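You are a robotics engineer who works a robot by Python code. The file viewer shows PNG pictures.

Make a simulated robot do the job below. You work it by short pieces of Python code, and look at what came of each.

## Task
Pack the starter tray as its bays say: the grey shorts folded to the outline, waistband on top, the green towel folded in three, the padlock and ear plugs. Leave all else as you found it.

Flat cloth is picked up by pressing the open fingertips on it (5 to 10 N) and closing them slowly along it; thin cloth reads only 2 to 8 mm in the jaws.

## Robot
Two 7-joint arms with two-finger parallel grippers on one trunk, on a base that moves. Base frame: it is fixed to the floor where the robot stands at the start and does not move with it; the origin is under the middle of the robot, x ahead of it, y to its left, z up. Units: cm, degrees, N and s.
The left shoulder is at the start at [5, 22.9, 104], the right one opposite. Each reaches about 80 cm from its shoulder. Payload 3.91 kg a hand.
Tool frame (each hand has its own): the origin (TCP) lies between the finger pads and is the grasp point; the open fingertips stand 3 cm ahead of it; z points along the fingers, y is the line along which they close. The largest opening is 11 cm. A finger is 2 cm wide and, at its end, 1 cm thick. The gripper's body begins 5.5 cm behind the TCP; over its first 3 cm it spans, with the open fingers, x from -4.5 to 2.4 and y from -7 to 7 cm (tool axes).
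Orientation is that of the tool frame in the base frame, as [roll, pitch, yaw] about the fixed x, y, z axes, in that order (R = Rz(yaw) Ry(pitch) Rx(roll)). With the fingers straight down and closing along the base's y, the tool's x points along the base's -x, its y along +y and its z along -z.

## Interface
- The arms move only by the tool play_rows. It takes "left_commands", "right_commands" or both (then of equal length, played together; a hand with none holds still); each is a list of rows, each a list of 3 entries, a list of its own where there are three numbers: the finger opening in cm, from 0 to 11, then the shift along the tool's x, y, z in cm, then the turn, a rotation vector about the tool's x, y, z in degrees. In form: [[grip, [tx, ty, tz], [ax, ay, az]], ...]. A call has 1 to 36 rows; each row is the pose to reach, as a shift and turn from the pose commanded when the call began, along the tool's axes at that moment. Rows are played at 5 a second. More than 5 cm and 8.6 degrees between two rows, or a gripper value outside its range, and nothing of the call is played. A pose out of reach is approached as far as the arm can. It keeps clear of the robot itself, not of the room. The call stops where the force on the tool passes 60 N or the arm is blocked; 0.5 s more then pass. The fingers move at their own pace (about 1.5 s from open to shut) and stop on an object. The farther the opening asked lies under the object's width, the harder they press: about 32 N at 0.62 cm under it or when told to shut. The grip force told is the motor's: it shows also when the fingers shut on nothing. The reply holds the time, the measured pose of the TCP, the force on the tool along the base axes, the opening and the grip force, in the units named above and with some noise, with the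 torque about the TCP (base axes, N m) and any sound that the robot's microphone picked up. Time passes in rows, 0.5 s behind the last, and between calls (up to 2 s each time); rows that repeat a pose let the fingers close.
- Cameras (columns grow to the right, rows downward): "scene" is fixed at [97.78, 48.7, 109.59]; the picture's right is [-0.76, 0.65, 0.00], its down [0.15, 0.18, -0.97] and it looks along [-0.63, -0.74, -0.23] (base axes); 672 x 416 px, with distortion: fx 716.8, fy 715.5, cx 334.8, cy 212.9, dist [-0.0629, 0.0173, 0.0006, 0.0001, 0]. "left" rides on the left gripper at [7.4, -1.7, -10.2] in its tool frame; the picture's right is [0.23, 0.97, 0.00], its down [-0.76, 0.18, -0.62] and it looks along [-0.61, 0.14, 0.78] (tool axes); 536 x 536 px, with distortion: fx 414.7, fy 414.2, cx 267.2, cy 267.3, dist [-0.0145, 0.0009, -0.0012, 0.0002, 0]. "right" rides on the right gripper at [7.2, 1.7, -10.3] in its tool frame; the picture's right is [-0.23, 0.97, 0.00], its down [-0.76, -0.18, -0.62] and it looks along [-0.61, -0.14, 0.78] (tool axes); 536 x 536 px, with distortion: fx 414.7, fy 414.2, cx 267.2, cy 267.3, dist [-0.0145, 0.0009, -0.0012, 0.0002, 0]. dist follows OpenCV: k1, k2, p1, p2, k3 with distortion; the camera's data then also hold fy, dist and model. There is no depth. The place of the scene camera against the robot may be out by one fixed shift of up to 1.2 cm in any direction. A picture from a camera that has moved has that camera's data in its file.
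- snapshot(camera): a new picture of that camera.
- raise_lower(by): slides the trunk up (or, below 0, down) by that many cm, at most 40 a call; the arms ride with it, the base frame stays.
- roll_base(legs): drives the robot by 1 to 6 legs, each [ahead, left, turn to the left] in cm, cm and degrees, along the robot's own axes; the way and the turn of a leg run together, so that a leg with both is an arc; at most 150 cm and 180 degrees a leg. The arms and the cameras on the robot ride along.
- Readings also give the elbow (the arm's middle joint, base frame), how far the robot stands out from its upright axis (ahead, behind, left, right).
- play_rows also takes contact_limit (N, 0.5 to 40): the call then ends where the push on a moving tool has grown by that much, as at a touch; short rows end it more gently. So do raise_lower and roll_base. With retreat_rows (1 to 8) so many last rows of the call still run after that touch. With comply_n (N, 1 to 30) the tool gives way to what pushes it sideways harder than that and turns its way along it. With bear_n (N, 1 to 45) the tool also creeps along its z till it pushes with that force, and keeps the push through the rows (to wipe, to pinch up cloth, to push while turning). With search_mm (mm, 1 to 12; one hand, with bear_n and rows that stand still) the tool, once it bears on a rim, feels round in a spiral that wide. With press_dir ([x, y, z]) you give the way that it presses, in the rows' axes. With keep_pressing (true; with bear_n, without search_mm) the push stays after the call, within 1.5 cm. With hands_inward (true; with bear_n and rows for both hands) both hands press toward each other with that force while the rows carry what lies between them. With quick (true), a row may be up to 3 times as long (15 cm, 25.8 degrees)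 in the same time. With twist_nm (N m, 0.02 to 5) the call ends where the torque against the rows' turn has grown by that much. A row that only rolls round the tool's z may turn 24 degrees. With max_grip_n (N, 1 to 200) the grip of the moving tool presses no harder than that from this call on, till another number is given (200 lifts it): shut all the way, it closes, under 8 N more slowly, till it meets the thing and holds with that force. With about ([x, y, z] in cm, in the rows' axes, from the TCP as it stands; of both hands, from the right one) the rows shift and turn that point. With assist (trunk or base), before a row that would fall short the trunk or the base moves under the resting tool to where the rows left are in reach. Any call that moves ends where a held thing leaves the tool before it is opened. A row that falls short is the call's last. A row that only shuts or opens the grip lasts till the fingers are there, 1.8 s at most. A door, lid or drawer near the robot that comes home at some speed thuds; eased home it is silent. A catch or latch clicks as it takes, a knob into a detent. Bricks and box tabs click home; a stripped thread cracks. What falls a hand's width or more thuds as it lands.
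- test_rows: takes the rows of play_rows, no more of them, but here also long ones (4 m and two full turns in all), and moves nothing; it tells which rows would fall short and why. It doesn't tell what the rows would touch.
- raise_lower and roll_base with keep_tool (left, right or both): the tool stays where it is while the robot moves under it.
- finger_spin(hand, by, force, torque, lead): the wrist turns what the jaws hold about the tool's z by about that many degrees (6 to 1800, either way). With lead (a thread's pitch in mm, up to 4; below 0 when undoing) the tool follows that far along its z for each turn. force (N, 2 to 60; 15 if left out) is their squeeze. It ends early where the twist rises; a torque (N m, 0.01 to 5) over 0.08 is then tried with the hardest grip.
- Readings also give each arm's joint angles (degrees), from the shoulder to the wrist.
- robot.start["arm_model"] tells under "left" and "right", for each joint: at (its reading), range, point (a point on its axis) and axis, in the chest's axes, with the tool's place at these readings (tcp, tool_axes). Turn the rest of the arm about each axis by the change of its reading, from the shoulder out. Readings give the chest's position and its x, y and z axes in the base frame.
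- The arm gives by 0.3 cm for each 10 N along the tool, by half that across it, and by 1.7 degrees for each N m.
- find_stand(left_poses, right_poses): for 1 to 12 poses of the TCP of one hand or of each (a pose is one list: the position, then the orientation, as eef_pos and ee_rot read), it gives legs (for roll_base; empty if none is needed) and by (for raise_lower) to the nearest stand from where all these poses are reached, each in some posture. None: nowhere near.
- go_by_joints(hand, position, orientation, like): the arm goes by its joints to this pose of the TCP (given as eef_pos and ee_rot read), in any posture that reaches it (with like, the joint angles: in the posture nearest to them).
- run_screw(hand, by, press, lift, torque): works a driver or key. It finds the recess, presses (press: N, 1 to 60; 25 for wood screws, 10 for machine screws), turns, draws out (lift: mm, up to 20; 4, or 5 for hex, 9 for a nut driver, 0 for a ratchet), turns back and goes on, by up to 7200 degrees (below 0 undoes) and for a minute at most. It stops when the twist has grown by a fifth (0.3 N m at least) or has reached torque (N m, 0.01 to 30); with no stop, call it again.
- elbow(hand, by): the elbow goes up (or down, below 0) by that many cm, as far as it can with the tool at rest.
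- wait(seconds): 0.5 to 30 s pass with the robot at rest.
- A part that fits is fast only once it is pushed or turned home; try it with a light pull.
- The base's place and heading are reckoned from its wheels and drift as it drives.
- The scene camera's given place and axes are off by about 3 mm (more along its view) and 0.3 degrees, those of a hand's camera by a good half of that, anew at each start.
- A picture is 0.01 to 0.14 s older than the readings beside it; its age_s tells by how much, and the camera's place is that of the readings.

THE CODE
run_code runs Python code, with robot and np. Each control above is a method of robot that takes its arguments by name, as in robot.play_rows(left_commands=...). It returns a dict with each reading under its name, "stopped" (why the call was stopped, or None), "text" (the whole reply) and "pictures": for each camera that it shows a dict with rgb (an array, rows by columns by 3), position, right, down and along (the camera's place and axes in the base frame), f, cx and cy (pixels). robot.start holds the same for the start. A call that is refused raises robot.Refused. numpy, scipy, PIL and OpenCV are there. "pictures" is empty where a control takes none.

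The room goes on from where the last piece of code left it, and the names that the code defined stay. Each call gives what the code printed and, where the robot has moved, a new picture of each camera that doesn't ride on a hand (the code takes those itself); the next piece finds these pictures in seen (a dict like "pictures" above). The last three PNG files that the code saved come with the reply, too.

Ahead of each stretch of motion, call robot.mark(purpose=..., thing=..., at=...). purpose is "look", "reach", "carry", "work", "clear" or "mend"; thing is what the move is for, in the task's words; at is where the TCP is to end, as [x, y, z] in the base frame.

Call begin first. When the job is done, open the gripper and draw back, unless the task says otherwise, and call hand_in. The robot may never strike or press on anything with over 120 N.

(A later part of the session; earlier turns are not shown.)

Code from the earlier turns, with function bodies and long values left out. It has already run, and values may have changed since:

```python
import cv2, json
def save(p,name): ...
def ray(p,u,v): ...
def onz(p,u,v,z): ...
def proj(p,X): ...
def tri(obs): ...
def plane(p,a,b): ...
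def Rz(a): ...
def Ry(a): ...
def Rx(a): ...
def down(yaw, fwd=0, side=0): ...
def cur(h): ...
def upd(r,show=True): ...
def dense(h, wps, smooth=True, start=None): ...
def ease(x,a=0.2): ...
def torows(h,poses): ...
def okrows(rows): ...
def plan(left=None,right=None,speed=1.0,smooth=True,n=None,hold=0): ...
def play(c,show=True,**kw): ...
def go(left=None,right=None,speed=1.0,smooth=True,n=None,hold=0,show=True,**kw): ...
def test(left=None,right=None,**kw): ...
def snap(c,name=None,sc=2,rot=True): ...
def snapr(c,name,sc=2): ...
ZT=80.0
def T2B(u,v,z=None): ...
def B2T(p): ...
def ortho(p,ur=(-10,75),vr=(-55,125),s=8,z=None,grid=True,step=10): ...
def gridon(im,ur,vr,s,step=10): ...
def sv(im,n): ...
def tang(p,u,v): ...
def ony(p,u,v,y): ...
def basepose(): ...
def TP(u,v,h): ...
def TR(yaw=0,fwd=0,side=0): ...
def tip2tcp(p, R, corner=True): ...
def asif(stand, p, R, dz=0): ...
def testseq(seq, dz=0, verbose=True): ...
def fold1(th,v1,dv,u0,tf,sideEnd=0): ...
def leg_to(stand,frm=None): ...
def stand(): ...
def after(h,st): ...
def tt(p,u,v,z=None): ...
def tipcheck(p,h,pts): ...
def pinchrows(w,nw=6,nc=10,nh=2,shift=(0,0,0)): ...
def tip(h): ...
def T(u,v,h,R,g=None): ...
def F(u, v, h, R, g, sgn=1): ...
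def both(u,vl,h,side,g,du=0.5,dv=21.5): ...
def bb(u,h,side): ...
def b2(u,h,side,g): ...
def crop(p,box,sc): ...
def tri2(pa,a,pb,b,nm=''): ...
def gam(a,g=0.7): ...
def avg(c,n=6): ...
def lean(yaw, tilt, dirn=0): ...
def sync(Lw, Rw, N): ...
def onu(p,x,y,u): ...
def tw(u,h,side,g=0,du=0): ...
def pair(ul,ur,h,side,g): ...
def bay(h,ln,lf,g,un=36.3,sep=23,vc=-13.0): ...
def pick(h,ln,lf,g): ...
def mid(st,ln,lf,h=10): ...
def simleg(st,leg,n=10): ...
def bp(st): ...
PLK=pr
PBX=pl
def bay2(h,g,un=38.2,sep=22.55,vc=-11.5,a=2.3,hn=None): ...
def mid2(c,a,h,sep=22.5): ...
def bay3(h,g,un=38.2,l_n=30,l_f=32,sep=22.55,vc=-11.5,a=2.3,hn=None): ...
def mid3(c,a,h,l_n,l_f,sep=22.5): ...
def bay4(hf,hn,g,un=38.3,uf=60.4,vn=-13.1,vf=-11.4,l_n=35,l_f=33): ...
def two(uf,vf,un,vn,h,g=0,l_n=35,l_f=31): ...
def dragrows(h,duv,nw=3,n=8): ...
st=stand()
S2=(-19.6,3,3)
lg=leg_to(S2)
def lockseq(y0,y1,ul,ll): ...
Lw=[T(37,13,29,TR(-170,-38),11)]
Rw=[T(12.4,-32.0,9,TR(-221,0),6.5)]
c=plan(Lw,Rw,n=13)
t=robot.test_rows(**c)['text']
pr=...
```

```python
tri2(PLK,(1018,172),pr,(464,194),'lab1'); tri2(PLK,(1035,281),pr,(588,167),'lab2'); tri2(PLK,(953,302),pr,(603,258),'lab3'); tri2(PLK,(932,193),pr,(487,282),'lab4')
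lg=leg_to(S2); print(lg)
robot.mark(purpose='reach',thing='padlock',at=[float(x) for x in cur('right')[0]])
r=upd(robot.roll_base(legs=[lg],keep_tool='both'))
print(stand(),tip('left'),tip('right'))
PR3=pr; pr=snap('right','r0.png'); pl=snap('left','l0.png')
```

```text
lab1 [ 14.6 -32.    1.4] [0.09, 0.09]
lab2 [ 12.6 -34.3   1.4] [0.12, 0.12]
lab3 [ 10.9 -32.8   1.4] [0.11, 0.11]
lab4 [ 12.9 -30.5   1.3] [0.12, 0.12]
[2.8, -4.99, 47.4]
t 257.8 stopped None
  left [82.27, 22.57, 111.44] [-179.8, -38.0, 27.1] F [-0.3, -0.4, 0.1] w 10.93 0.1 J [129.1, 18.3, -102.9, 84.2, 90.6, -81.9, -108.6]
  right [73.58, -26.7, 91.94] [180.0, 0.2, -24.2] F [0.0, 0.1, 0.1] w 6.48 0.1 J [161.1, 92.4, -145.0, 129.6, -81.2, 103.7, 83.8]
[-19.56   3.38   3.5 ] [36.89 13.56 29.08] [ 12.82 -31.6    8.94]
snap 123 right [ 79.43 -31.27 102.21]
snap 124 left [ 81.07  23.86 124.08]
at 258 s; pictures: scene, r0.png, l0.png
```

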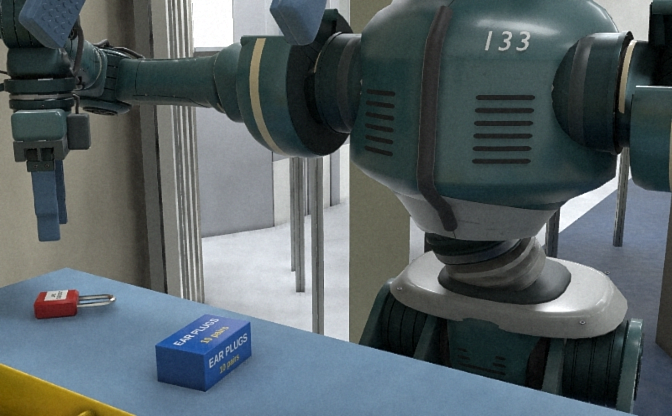

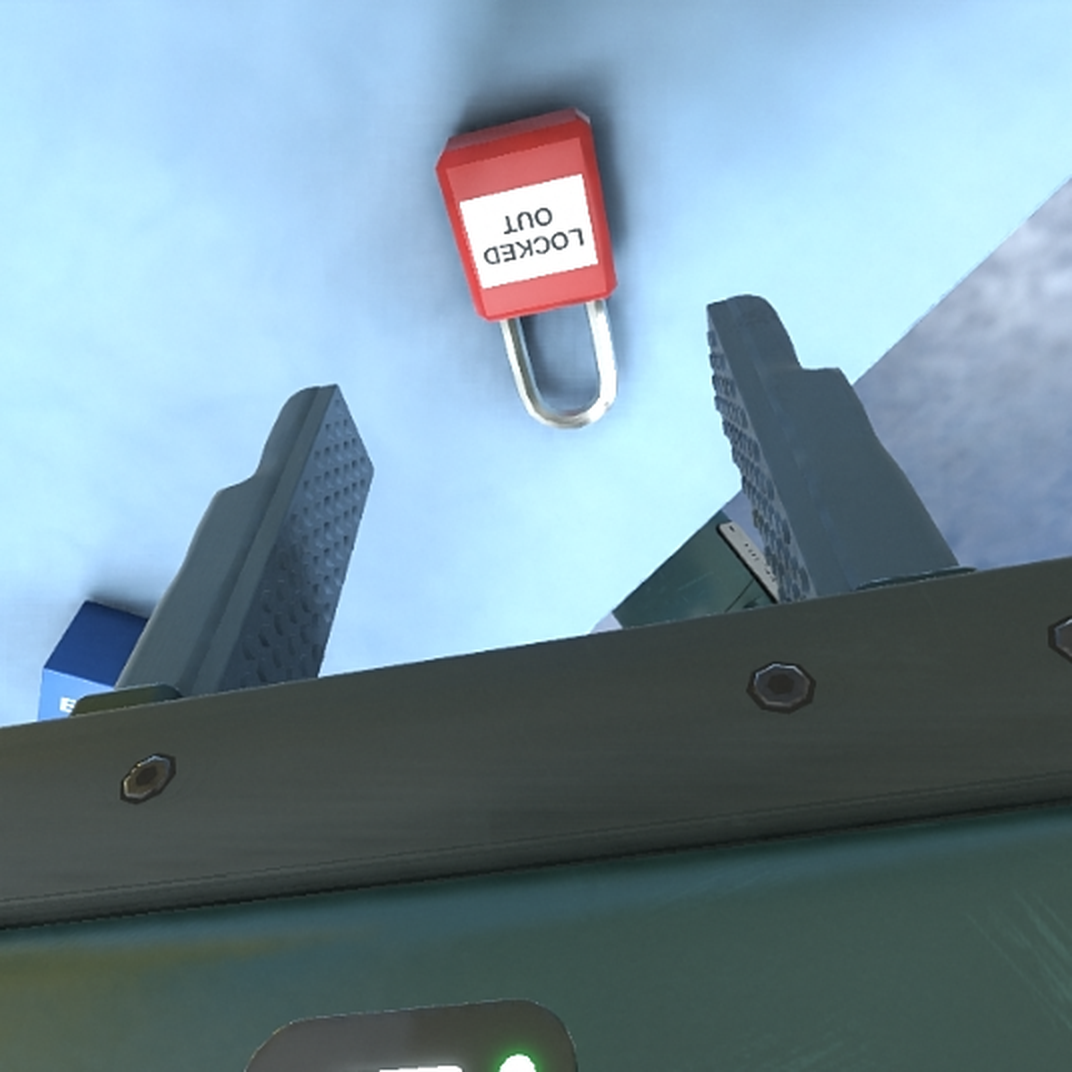

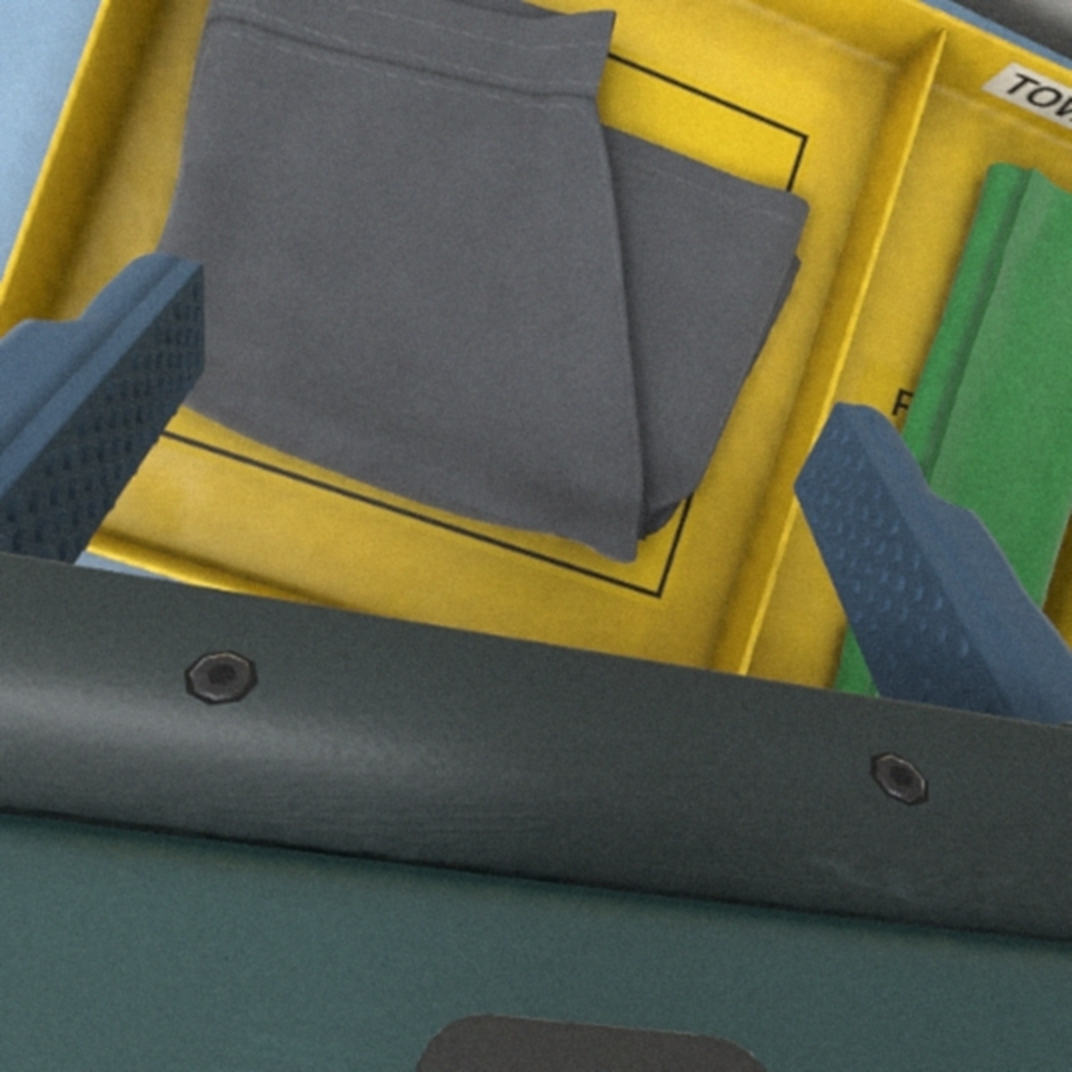

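```python
C=np.array([tt(pr,*px,ZT+1.8)[:2] for px in [(460,201),(583,174),(598,265),(482,289)]]); print(C,C.mean(0))
B=np.array([tt(pr,*px,ZT+1.6)[:2] for px in [(437,167),(591,124),(616,292),(480,318)]]); print(B,B.mean(0))
ax=(B[0]+B[1]-B[2]-B[3])/2; print(np.degrees(np.arctan2(ax[1],ax[0])),np.linalg.norm(ax),np.linalg.norm(B[0]-B[1]),np.linalg.norm(B[2]-B[3]))
w=C[0]-C[1]+C[3]-C[2]; print(np.degrees(np.arctan2(w[1],w[0]))-90)
st=stand()
cl=B.mean(0)-0.25*ax/np.linalg.norm(ax)
print(testseq([(st,{'right':T(*cl,0.4,TR(-220.5,0),6)}),(st,{'right':T(15,-31.5,8,TR(-215,0),0)}),(st,{'right':T(46,-29.5,8,TR(-177,0),0)}),(st,{'right':T(47,-29.5,0.8,TR(-177,0),0)}),(st,{'right':T(48,-29.5,0.8,TR(-177,0),0)}),(st,{'right':T(49.5,-29.5,0.8,TR(-177,0),0)})]))
```

```text
[[ 15.  -31.6]
 [ 13.  -33.8]
 [ 11.3 -32.4]
 [ 13.3 -30.1]] [ 13.15  -31.975]
[[ 15.8 -31.9]
 [ 13.5 -34.8]
 [ 10.4 -32. ]
 [ 12.9 -29.4]] [ 13.15  -32.025]
-41.455233544405075 4.002811511925083 3.701351104664349 3.6069377593742877
-41.633539336570244
right hand would fall short: row 5, 6 (row 5: the arm is stretched; short by 0.9 cm and 0.0 degrees; no clear posture reaches the last pose from here; it does with the base 10.0 cm ahead and 0.0 to the left; it does with the tool turned by [10.0, -28.0, 0.0] degrees about the base axes; with assist the robot looks for a place from which the rows are in reach)
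at 258 s; pictures: scene
```

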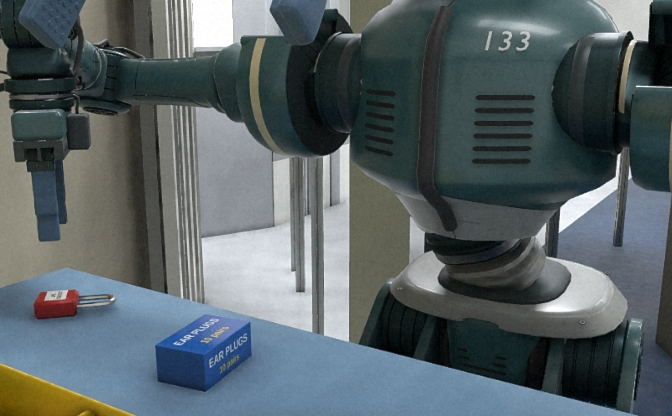

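```python
cl=B.mean(0)
LN=-18
print(testseq([(st,{'right':T(*cl,0.6,TR(-221.5,LN),6)}),(st,{'right':T(16,-31.5,8,TR(-215,LN),0)}),(st,{'right':T(52,-29.2,8,TR(-177,LN),0)}),(st,{'right':T(53,-29.2,1.0,TR(-177,LN),0)})]))
Rw=[T(*(cl-0.6*ax/np.linalg.norm(ax)),4.2,TR(-221.5,LN*0.9),6),T(*cl,0.6,TR(-221.5,LN),5.4)]
c=plan(None,Rw,n=9)
t=robot.test_rows(**c)['text']; print(t)
if 'every row' in t:
    robot.mark(purpose='reach',thing='padlock',at=[float(x) for x in Rw[-1][0]])
    r=play(c)
    r=play({'right_commands':[[0,[0,0,0],[0,0,0]]]},max_grip_n=20)
    print(tip('right'))
    pr=snap('right','r0.png')
```

```text
every row is in reach
every row is in reach
t 260.0 stopped None
  left [82.29, 22.56, 111.43] [-179.8, -38.0, 27.1] F [-0.2, -0.2, 0.1] w 10.93 0.1 J [129.2, 18.3, -102.9, 84.1, 90.7, -82.0, -108.6]
  right [73.2, -26.61, 83.45] [180.0, -18.0, -25.1] F [0.1, -0.3, -0.3] w 5.51 0.0 J [129.4, 96.0, -134.8, 143.5, -114.7, 91.0, 94.0]
  >> ["right joints allow a turn about the tool's z of: [80.0, -260.0]"]
t 261.0 stopped None
  left [82.29, 22.57, 111.43] [-179.8, -38.0, 27.2] F [-0.1, -0.3, 0.0] w 10.93 0.0 J [129.2, 18.3, -102.9, 84.1, 90.7, -82.0, -108.6]
  right [73.17, -26.6, 83.45] [180.0, -18.0, -25.0] F [0.3, -0.3, 0.0] w 3.76 18.7 J [129.3, 96.0, -134.8, 143.6, -114.7, 91.0, 94.1]
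  >> ["right joints allow a turn about the tool's z of: [80.0, -260.0]"]
[ 13.16 -32.01   0.6 ]
snap 125 right [ 75.73 -29.75  95.48]
at 261 s; pictures: scene, r0.png
```

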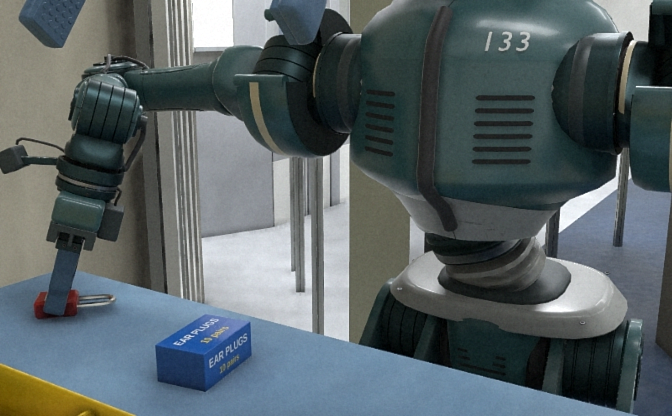

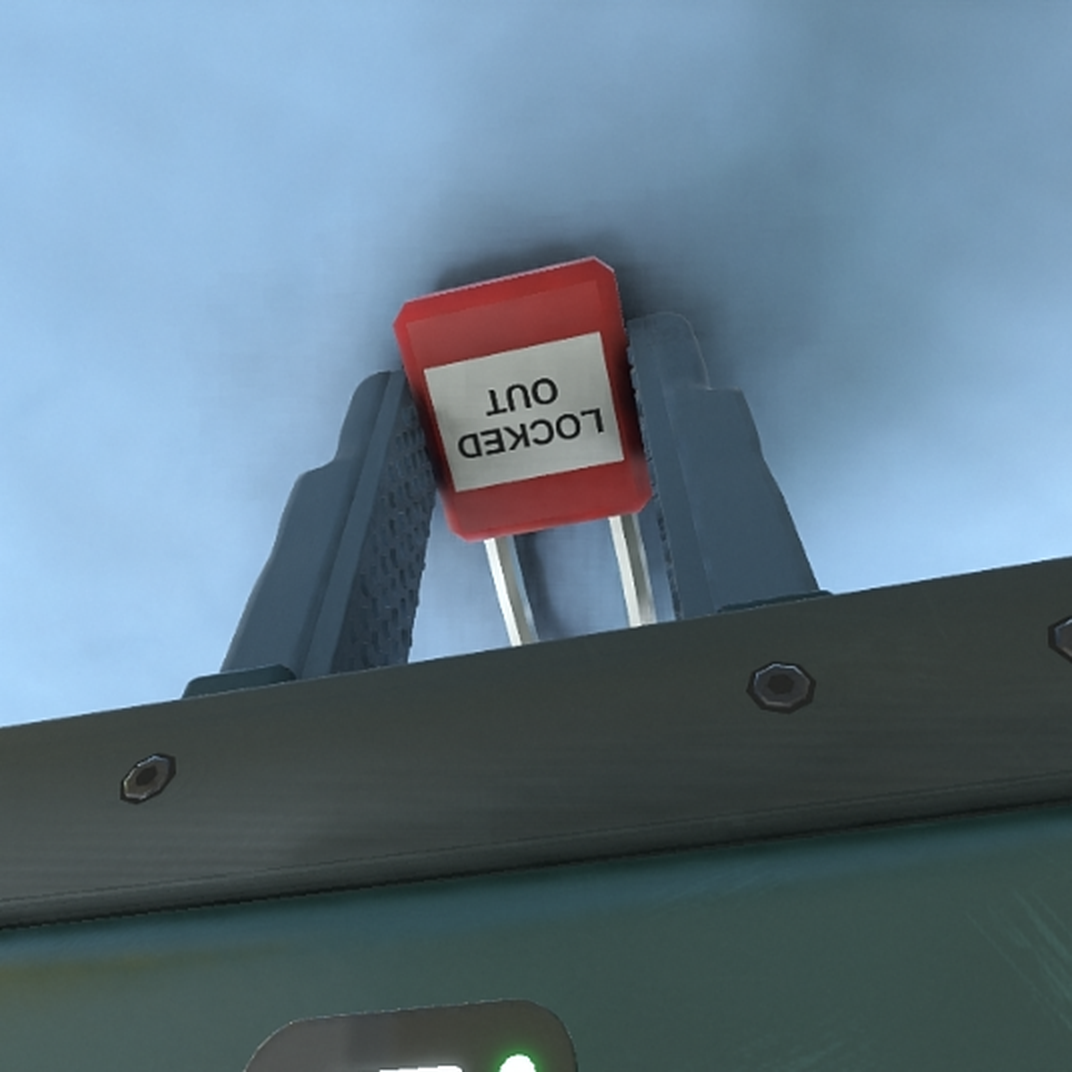

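```python
Rw=[T(14,-31.9,5,TR(-219,LN),0),T(24,-31,9.5,TR(-203,LN),0),T(44,-29.4,9,TR(-181,LN),0),T(52.5,-29,5.5,TR(-177,LN),0)]
c=plan(None,Rw,n=19)
t=robot.test_rows(**c)['text']; print(t)
if 'every row' in t:
    robot.mark(purpose='carry',thing='padlock',at=[float(x) for x in Rw[-1][0]])
    r=play(c)
    print(tip('right'))
    pr=snap('right','r0.png'); sv(ortho(pr,(35,70),(-42,-15),s=24,z=ZT+0.3,step=5),'o1.png')
```

```text
every row is in reach
t 265.3 stopped None
  left [82.3, 22.56, 111.43] [-179.7, -38.0, 27.1] F [-0.1, -0.2, -0.1] w 10.93 0.0 J [129.1, 18.3, -102.9, 84.2, 90.6, -81.9, -108.5]
  right [110.03, -13.29, 88.34] [179.9, -17.9, 19.1] F [-0.1, 0.0, -1.1] w 3.74 18.8 J [96.8, 28.4, -106.7, 32.0, -76.6, 70.2, 3.5]
  >> ["right joints allow a turn about the tool's z of: [170.0, -170.0]"]
[ 52.5  -29.     5.49]
snap 126 right [114.01 -13.7  100.38]
at 265 s; pictures: scene, r0.png, o1.png
```

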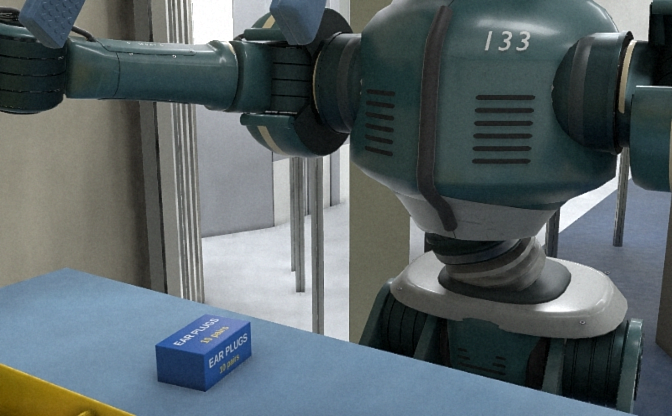

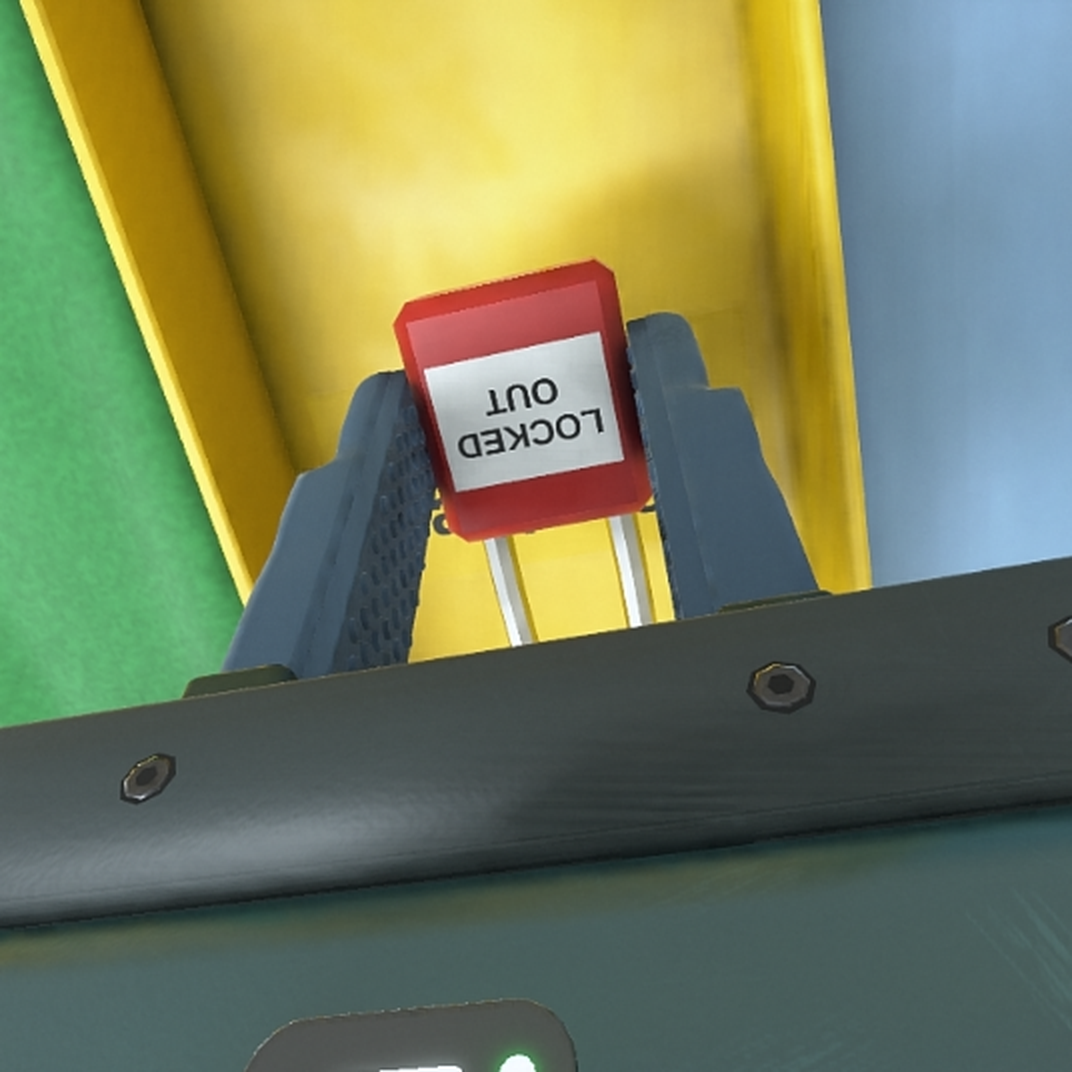

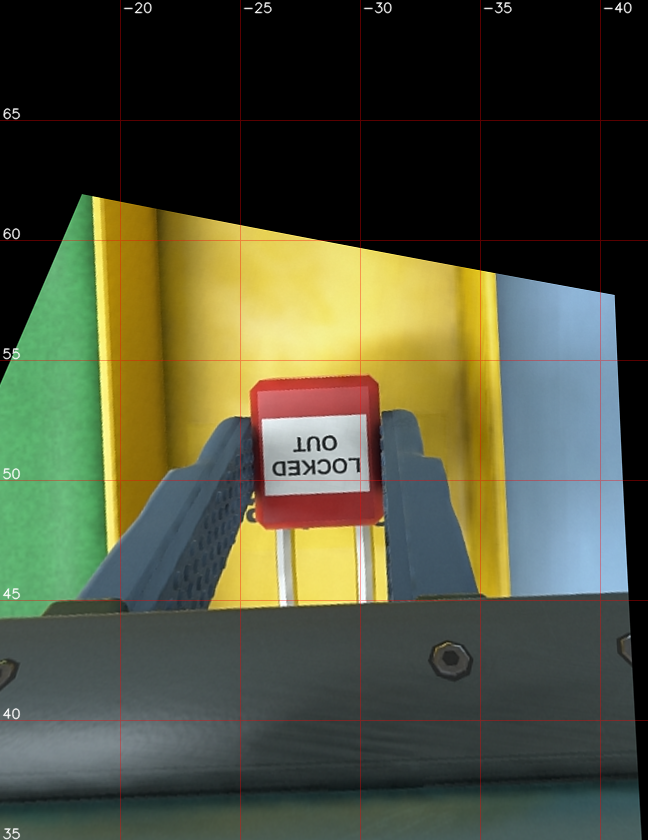

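```python
Rw=[T(52.9,-28.3,3,TR(-177,LN),0),T(53,-28.2,1.7,TR(-177,LN),0)]
robot.mark(purpose='carry',thing='padlock',at=[float(x) for x in T(53,-28.2,1.0,TR(-177,LN),0)[0]])
c=plan(None,Rw+[T(53,-28.2,0.4,TR(-177,LN),0)],n=10)
r=play(c,contact_limit=3.5)
print(tip('right'))
```

```text
t 268.2 stopped stopped in row 10 (right hand): the force on the tool changed by as much as was asked; the commanded pose now lies on the row's line, as far along as the tool got
  left [82.29, 22.57, 111.43] [-179.8, -38.0, 27.2] F [-0.2, -0.1, 0.0] w 10.93 0.0 J [129.1, 18.3, -102.9, 84.2, 90.6, -81.9, -108.5]
  right [110.29, -12.48, 83.78] [-179.9, -18.3, 19.6] F [0.0, 0.3, 0.0] w 3.74 17.9 J [91.7, 26.6, -106.0, 29.5, -76.6, 65.7, 2.4]
  >> ["right joints allow a turn about the tool's z of: [170.0, -170.0]", "stopped in row 10 (right hand): the force on the tool changed by as much as was asked; the commanded pose now lies on the row's line, as far along as the tool got"]
[ 53.   -28.27   0.93]
at 268 s; pictures: scene
```

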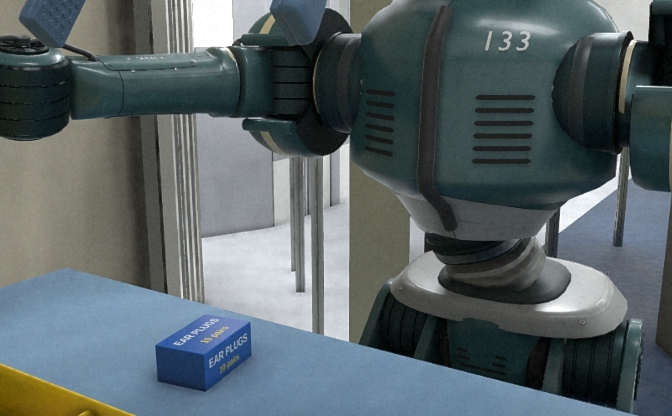

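```python
robot.mark(purpose='clear',thing='padlock',at=[float(x) for x in T(52,-28.2,7,TR(-177,LN))[0]])
r=play({'right_commands':[[5.4,[0,0,0],[0,0,0]]]},show=False)
print(tt(PBX,349,305,ZT+3.6),tt(PBX,143,511,ZT+3.6))
Rw=[T(52.2,-28.25,4,TR(-177,LN),5.4),T(46,-26.5,10,TR(-176,LN*0.8),6),T(28,-15,12,TR(-172,-5),7.5),T(14,-7.8,9.5,TR(-169.5,0),7.5)]
c=plan(None,Rw,n=19)
t=robot.test_rows(**c)['text']; print(t)
if 'every row' in t:
    robot.mark(purpose='reach',thing='ear plugs',at=[float(x) for x in Rw[-1][0]])
    r=play(c)
    print(tip('right'))
    pr=snap('right','r0.png'); sv(ortho(pr,(3,25),(-18,3),s=36,z=ZT+3.6,step=2),'o1.png')
```

```text
[17.2 -4.6 83.6] [ 9.5 -6.1 83.6]
every row is in reach
t 272.9 stopped None
  left [82.29, 22.56, 111.42] [-179.7, -38.0, 27.1] F [-0.1, -0.1, 0.0] w 10.93 0.0 J [129.1, 18.3, -103.0, 84.3, 90.6, -81.9, -108.5]
  right [68.01, -3.45, 92.64] [179.9, 0.1, 27.1] F [-0.1, 0.2, 0.0] w 7.45 0.0 J [119.5, 41.9, -105.6, 127.8, -69.8, 80.9, 74.1]
  >> ["right joints allow a turn about the tool's z of: [120.0, -250.0]"]
[14.04 -7.74  9.64]
snap 127 right [ 75.18  -1.69 102.92]
at 273 s; pictures: scene, r0.png, o1.png
```

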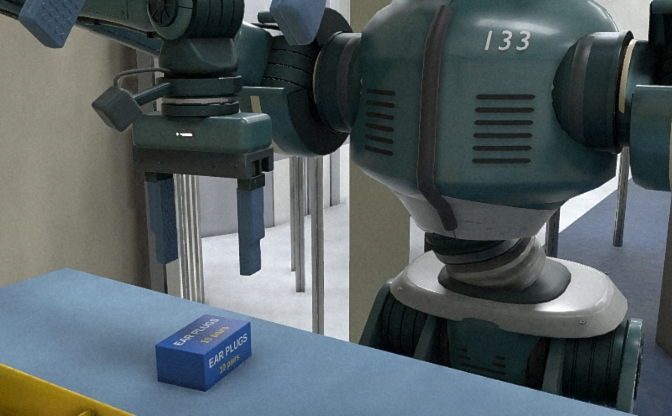

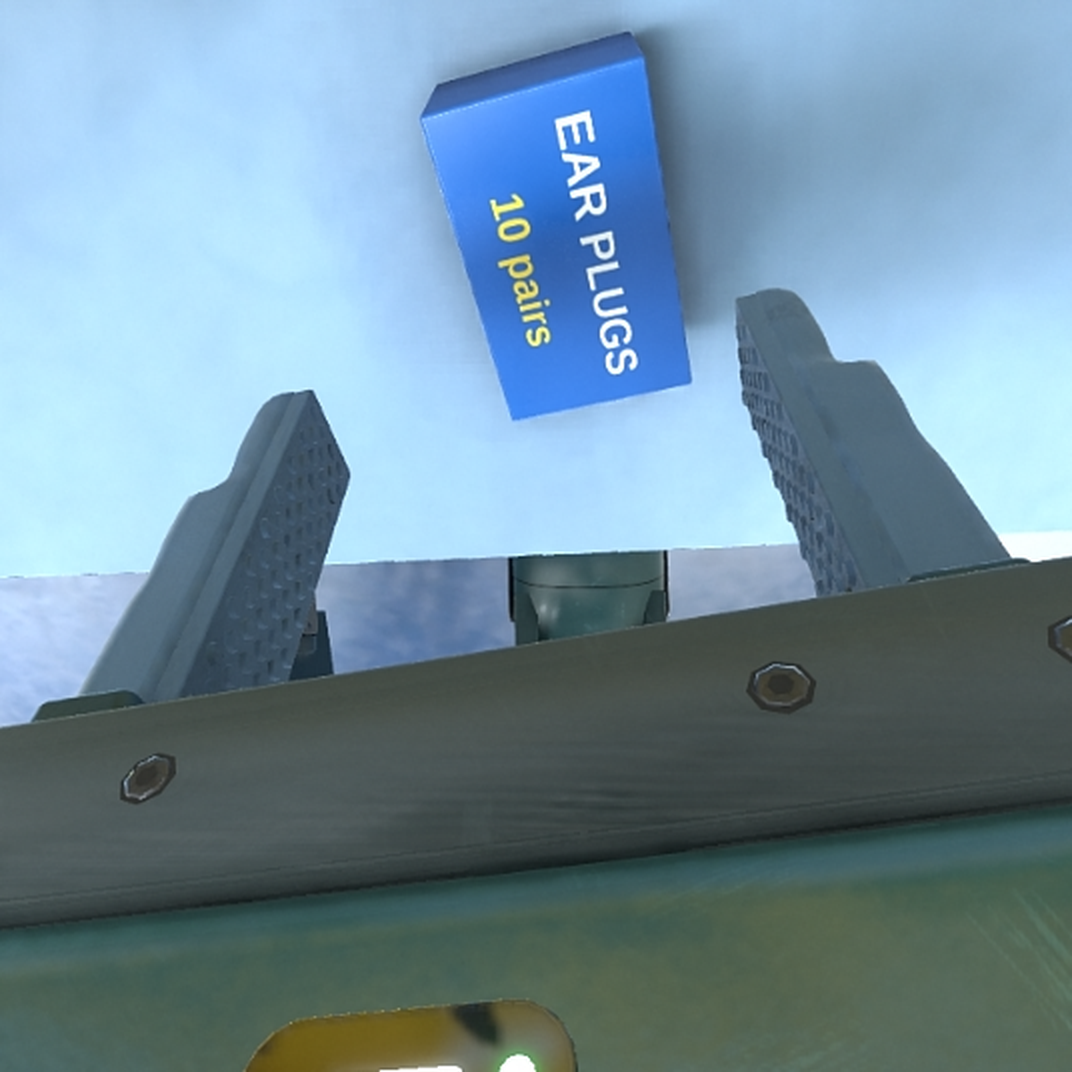

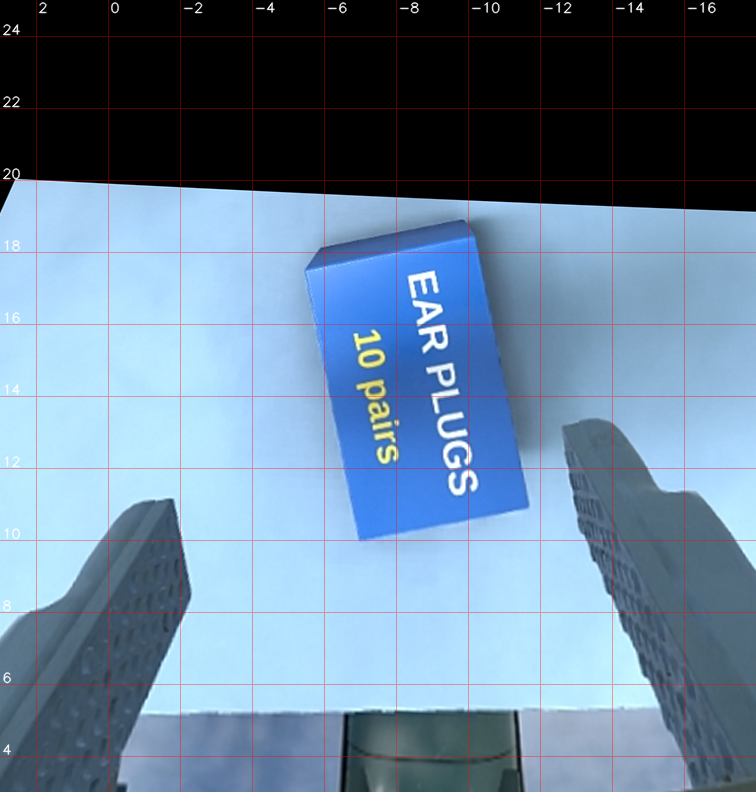

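```python
print([tt(pr,*px,ZT+0.0)[:2] for px in [(438,85),(630,32)]])
best=None
for z in np.arange(2.4,4.01,0.2):
    Q=np.array([B2T(onz(pr,px[0]/2,px[1]/2,ZT+z))[:2] for px in [(421,118),(643,54),(691,383),(513,420)]])
    b=np.array([B2T(onz(pr,px[0]/2,px[1]/2,ZT))[:2] for px in [(438,85),(630,32)]])
    e=np.abs(Q[:2]-b).sum()
    if best is None or e<best[0]: best=(e,z,Q)
e,z,Q=best; cb=Q.mean(0); axb=(Q[0]+Q[1]-Q[2]-Q[3])/2; yb=np.degrees(np.arctan2(axb[1],axb[0]))
print(e,z,cb,yb,np.linalg.norm(axb),np.linalg.norm(Q[0]-Q[1]))
Rw=[T(*cb,5,TR(-180+yb,0),7.2),T(*cb,0.9,TR(-180+yb,0),6.5)]
c=plan(None,Rw,n=8)
t=robot.test_rows(**c)['text']; print(t)
if 'every row' in t and np.linalg.norm(cb-[14,-8.6])<1:
    robot.mark(purpose='reach',thing='ear plugs',at=[float(x) for x in Rw[-1][0]])
    r=play(c)
    r=play({'right_commands':[[0,[0,0,0],[0,0,0]]]},max_grip_n=5)
    print(tip('right'))
    pr=snap('right','r0.png')
```

```text
[array([17.5, -5.5]), array([ 18.4, -10.3])]
0.1842029918900865 3.400000000000001 [14.12471107 -8.61257397] 11.402132098186959 7.778863266749842 4.83685348675525
every row is in reach
t 275.0 stopped None
  left [82.29, 22.57, 111.44] [-179.8, -38.0, 27.2] F [-0.1, -0.2, 0.2] w 10.93 0.0 J [129.2, 18.3, -102.9, 84.1, 90.7, -82.0, -108.6]
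  right [68.35, -4.27, 83.87] [179.9, 0.2, 27.8] F [-0.2, 0.0, -0.1] w 6.6 0.1 J [110.3, 41.9, -114.4, 130.2, -84.9, 72.6, 76.4]
  >> ["right joints allow a turn about the tool's z of: [100.0, -250.0]"]
t 276.5 stopped None
  left [82.29, 22.57, 111.43] [-179.8, -38.0, 27.2] F [-0.1, -0.1, 0.1] w 10.93 0.0 J [129.2, 18.3, -102.9, 84.1, 90.7, -82.0, -108.6]
  right [68.34, -4.28, 83.86] [179.8, 0.1, 27.8] F [0.0, -0.1, -0.1] w 4.9 6.6 J [110.3, 42.0, -114.4, 130.2, -85.0, 72.6, 76.5]
  >> ["right joints allow a turn about the tool's z of: [100.0, -250.0]"]
[14.13 -8.63  0.86]
snap 128 right [75.45 -2.4  94.14]
at 277 s; pictures: scene, r0.png
```

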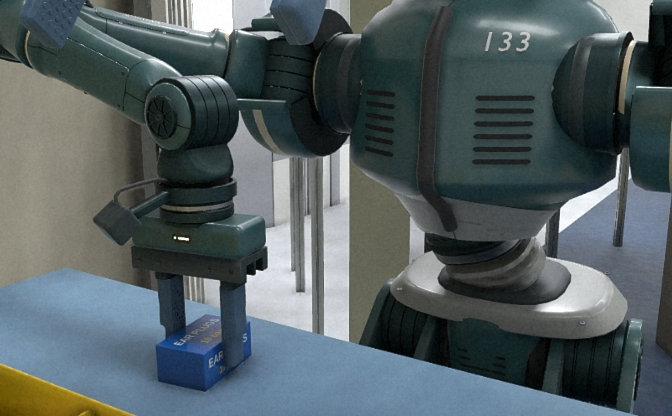

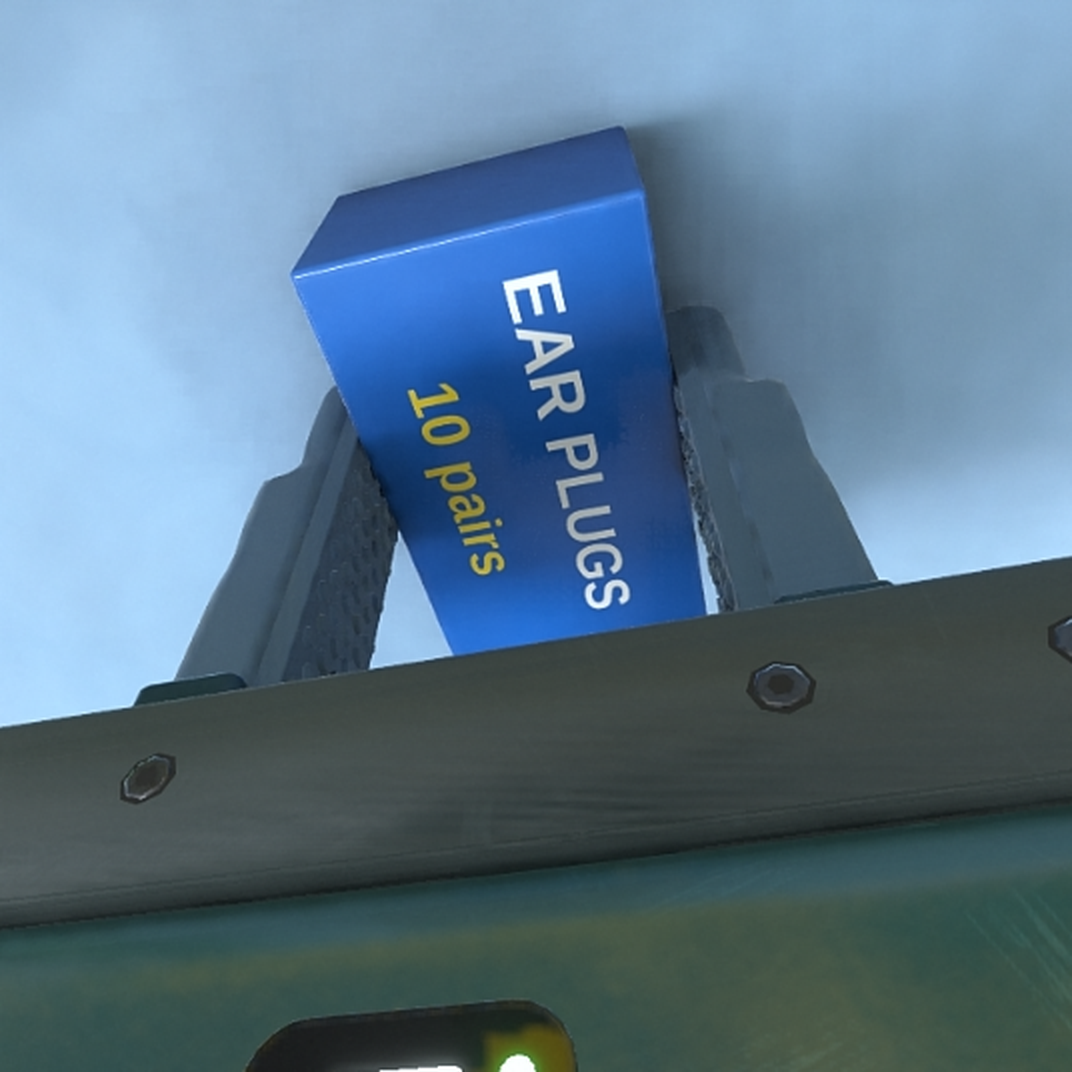

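```python
Rw=[T(14.8,-9.2,4.8,TR(-169,0),0),T(22,-15.5,9.2,TR(-172,0),0),T(34.5,-26,9,TR(-176.5,0),0),T(38.8,-28.7,5.5,TR(-177.3,0),0)]
c=plan(None,Rw,n=17)
t=robot.test_rows(**c)['text']; print(t)
if 'every row' in t:
    robot.mark(purpose='carry',thing='ear plugs',at=[float(x) for x in Rw[-1][0]])
    r=play(c)
    print(tip('right'))
    pr=snap('right','r0.png'); sv(ortho(pr,(25,55),(-42,-15),s=28,z=ZT+0.3,step=5),'o1.png')
```

```text
every row is in reach
t 280.3 stopped None
  left [82.29, 22.56, 111.42] [-179.7, -38.0, 27.1] F [0.0, -0.1, 0.2] w 10.93 0.1 J [129.1, 18.3, -103.0, 84.3, 90.6, -81.9, -108.4]
  right [97.64, -16.74, 88.35] [-179.7, 0.2, 19.3] F [-0.3, 0.1, -0.4] w 4.9 6.3 J [105.8, 45.7, -112.2, 67.7, -75.4, 84.5, 19.8]
  >> ["right joints allow a turn about the tool's z of: [150.0, -190.0]"]
[ 38.71 -28.83   5.35]
snap 129 right [105.01 -16.    98.62]
at 280 s; pictures: scene, r0.png, o1.png
```

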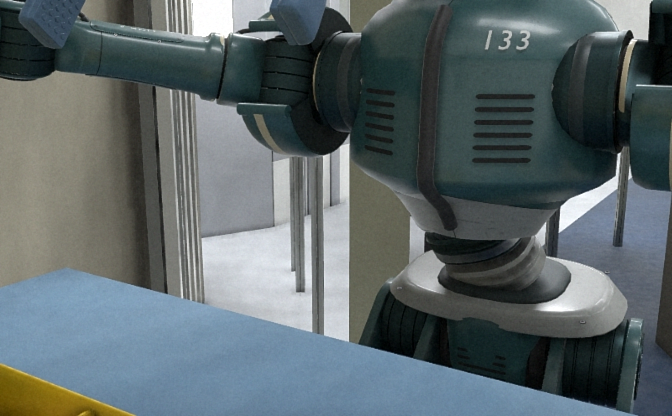

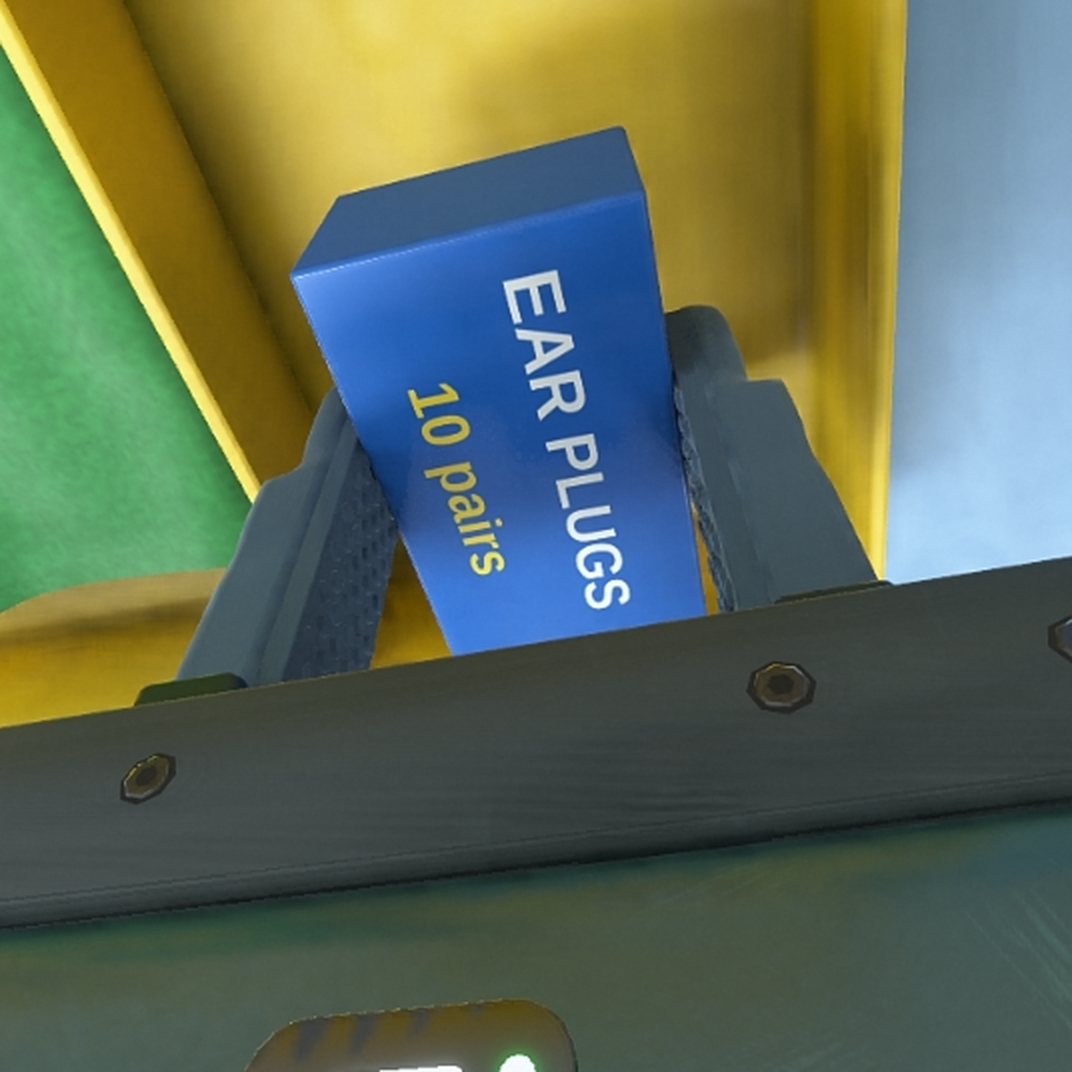

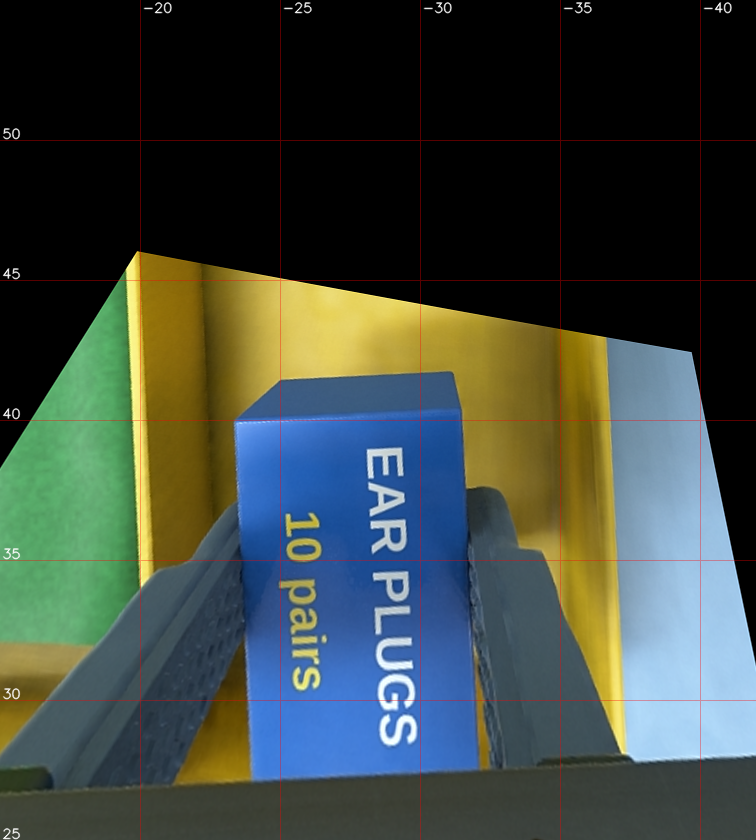

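```python
Rw=[T(38.8,-28.7,0.8,TR(-177.3,0),0)]
robot.mark(purpose='carry',thing='ear plugs',at=[float(x) for x in T(38.8,-28.7,1.2,TR(-177.3,0),0)[0]])
r=play(plan(None,Rw,n=10),contact_limit=2.5)
print(tip('right'))
pr=snap('right','r0.png')
```

```text
t 283.1 stopped stopped in row 10 (right hand): the force on the tool changed by as much as was asked; the commanded pose now lies on the row's line, as far along as the tool got
  left [82.29, 22.57, 111.43] [-179.8, -38.0, 27.2] F [-0.2, -0.1, 0.0] w 10.93 0.0 J [129.1, 18.3, -103.0, 84.3, 90.6, -81.9, -108.4]
  right [97.72, -16.61, 84.13] [179.8, -0.1, 18.8] F [0.1, -0.2, 0.2] w 4.9 6.4 J [101.5, 45.6, -112.8, 68.2, -77.2, 79.6, 21.0]
  >> ["right joints allow a turn about the tool's z of: [150.0, -190.0]", "stopped in row 10 (right hand): the force on the tool changed by as much as was asked; the commanded pose now lies on the row's line, as far along as the tool got"]
[ 38.84 -28.75   1.13]
snap 130 right [105.   -15.89  94.46]
at 283 s; pictures: scene, r0.png
```

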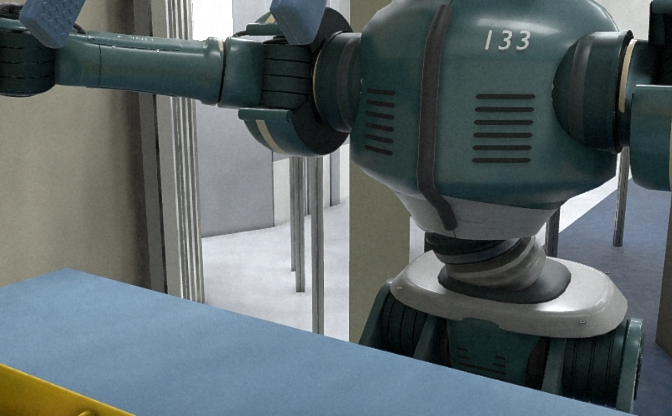

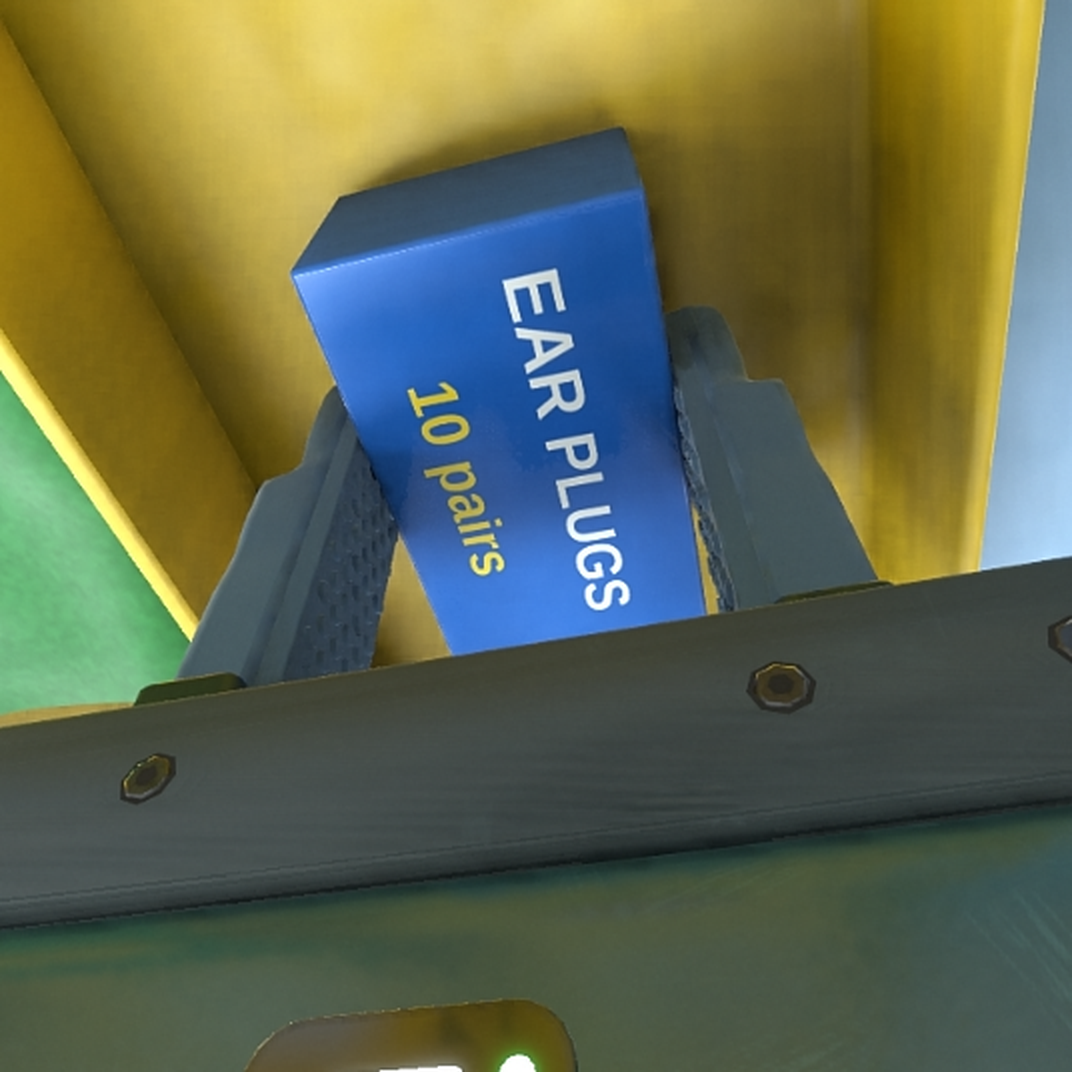

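```python
Rw=[T(38.8,-28.7,6,TR(-177.3,0),6.6),T(37,-27,15,TR(-178,-16),9),T(30,-22,30,TR(-182,-48),11)]
Lw=[T(28,17,33,TR(-178,-52),11)]
robot.mark(purpose='clear',thing='ear plugs',at=[float(x) for x in Rw[-1][0]])
r=play({'right_commands':[[6.6,[0,0,0],[0,0,0]]]},show=False)
c=plan(Lw,Rw,n=16)
t=robot.test_rows(**c)['text']; print(t)
if 'every row' in t:
    r=play(c)
    pr=avg('right',5); pl=avg('left',5)
    sv(cv2.resize(pr['rgb'],None,fx=2,fy=2,interpolation=cv2.INTER_CUBIC),'r0.png'); sv(cv2.resize(pl['rgb'],None,fx=2,fy=2,interpolation=cv2.INTER_CUBIC),'l0.png')
    sv(ortho(pl,(27,72),(-10,42),s=20,z=ZT+1.0,step=5),'o1.png')
```

```text
every row is in reach
t 287.4 stopped None
  left [72.1, 23.54, 114.83] [179.7, -52.1, 18.4] F [-0.1, -0.2, 0.0] w 10.93 0.2 J [139.1, 37.1, -99.8, 115.4, 83.1, -79.1, -101.9]
  right [85.16, -13.28, 112.08] [-179.7, -48.1, 14.1] F [0.4, -0.6, -0.8] w 10.95 0.0 J [136.3, 65.3, -100.1, 120.7, -98.9, 83.8, 60.2]
  >> ["left joints allow a turn about the tool's z of: [70.0, -280.0]", "right joints allow a turn about the tool's z of: [110.0, -230.0]"]
at 287 s; pictures: scene, r0.png, l0.png, o1.png
```

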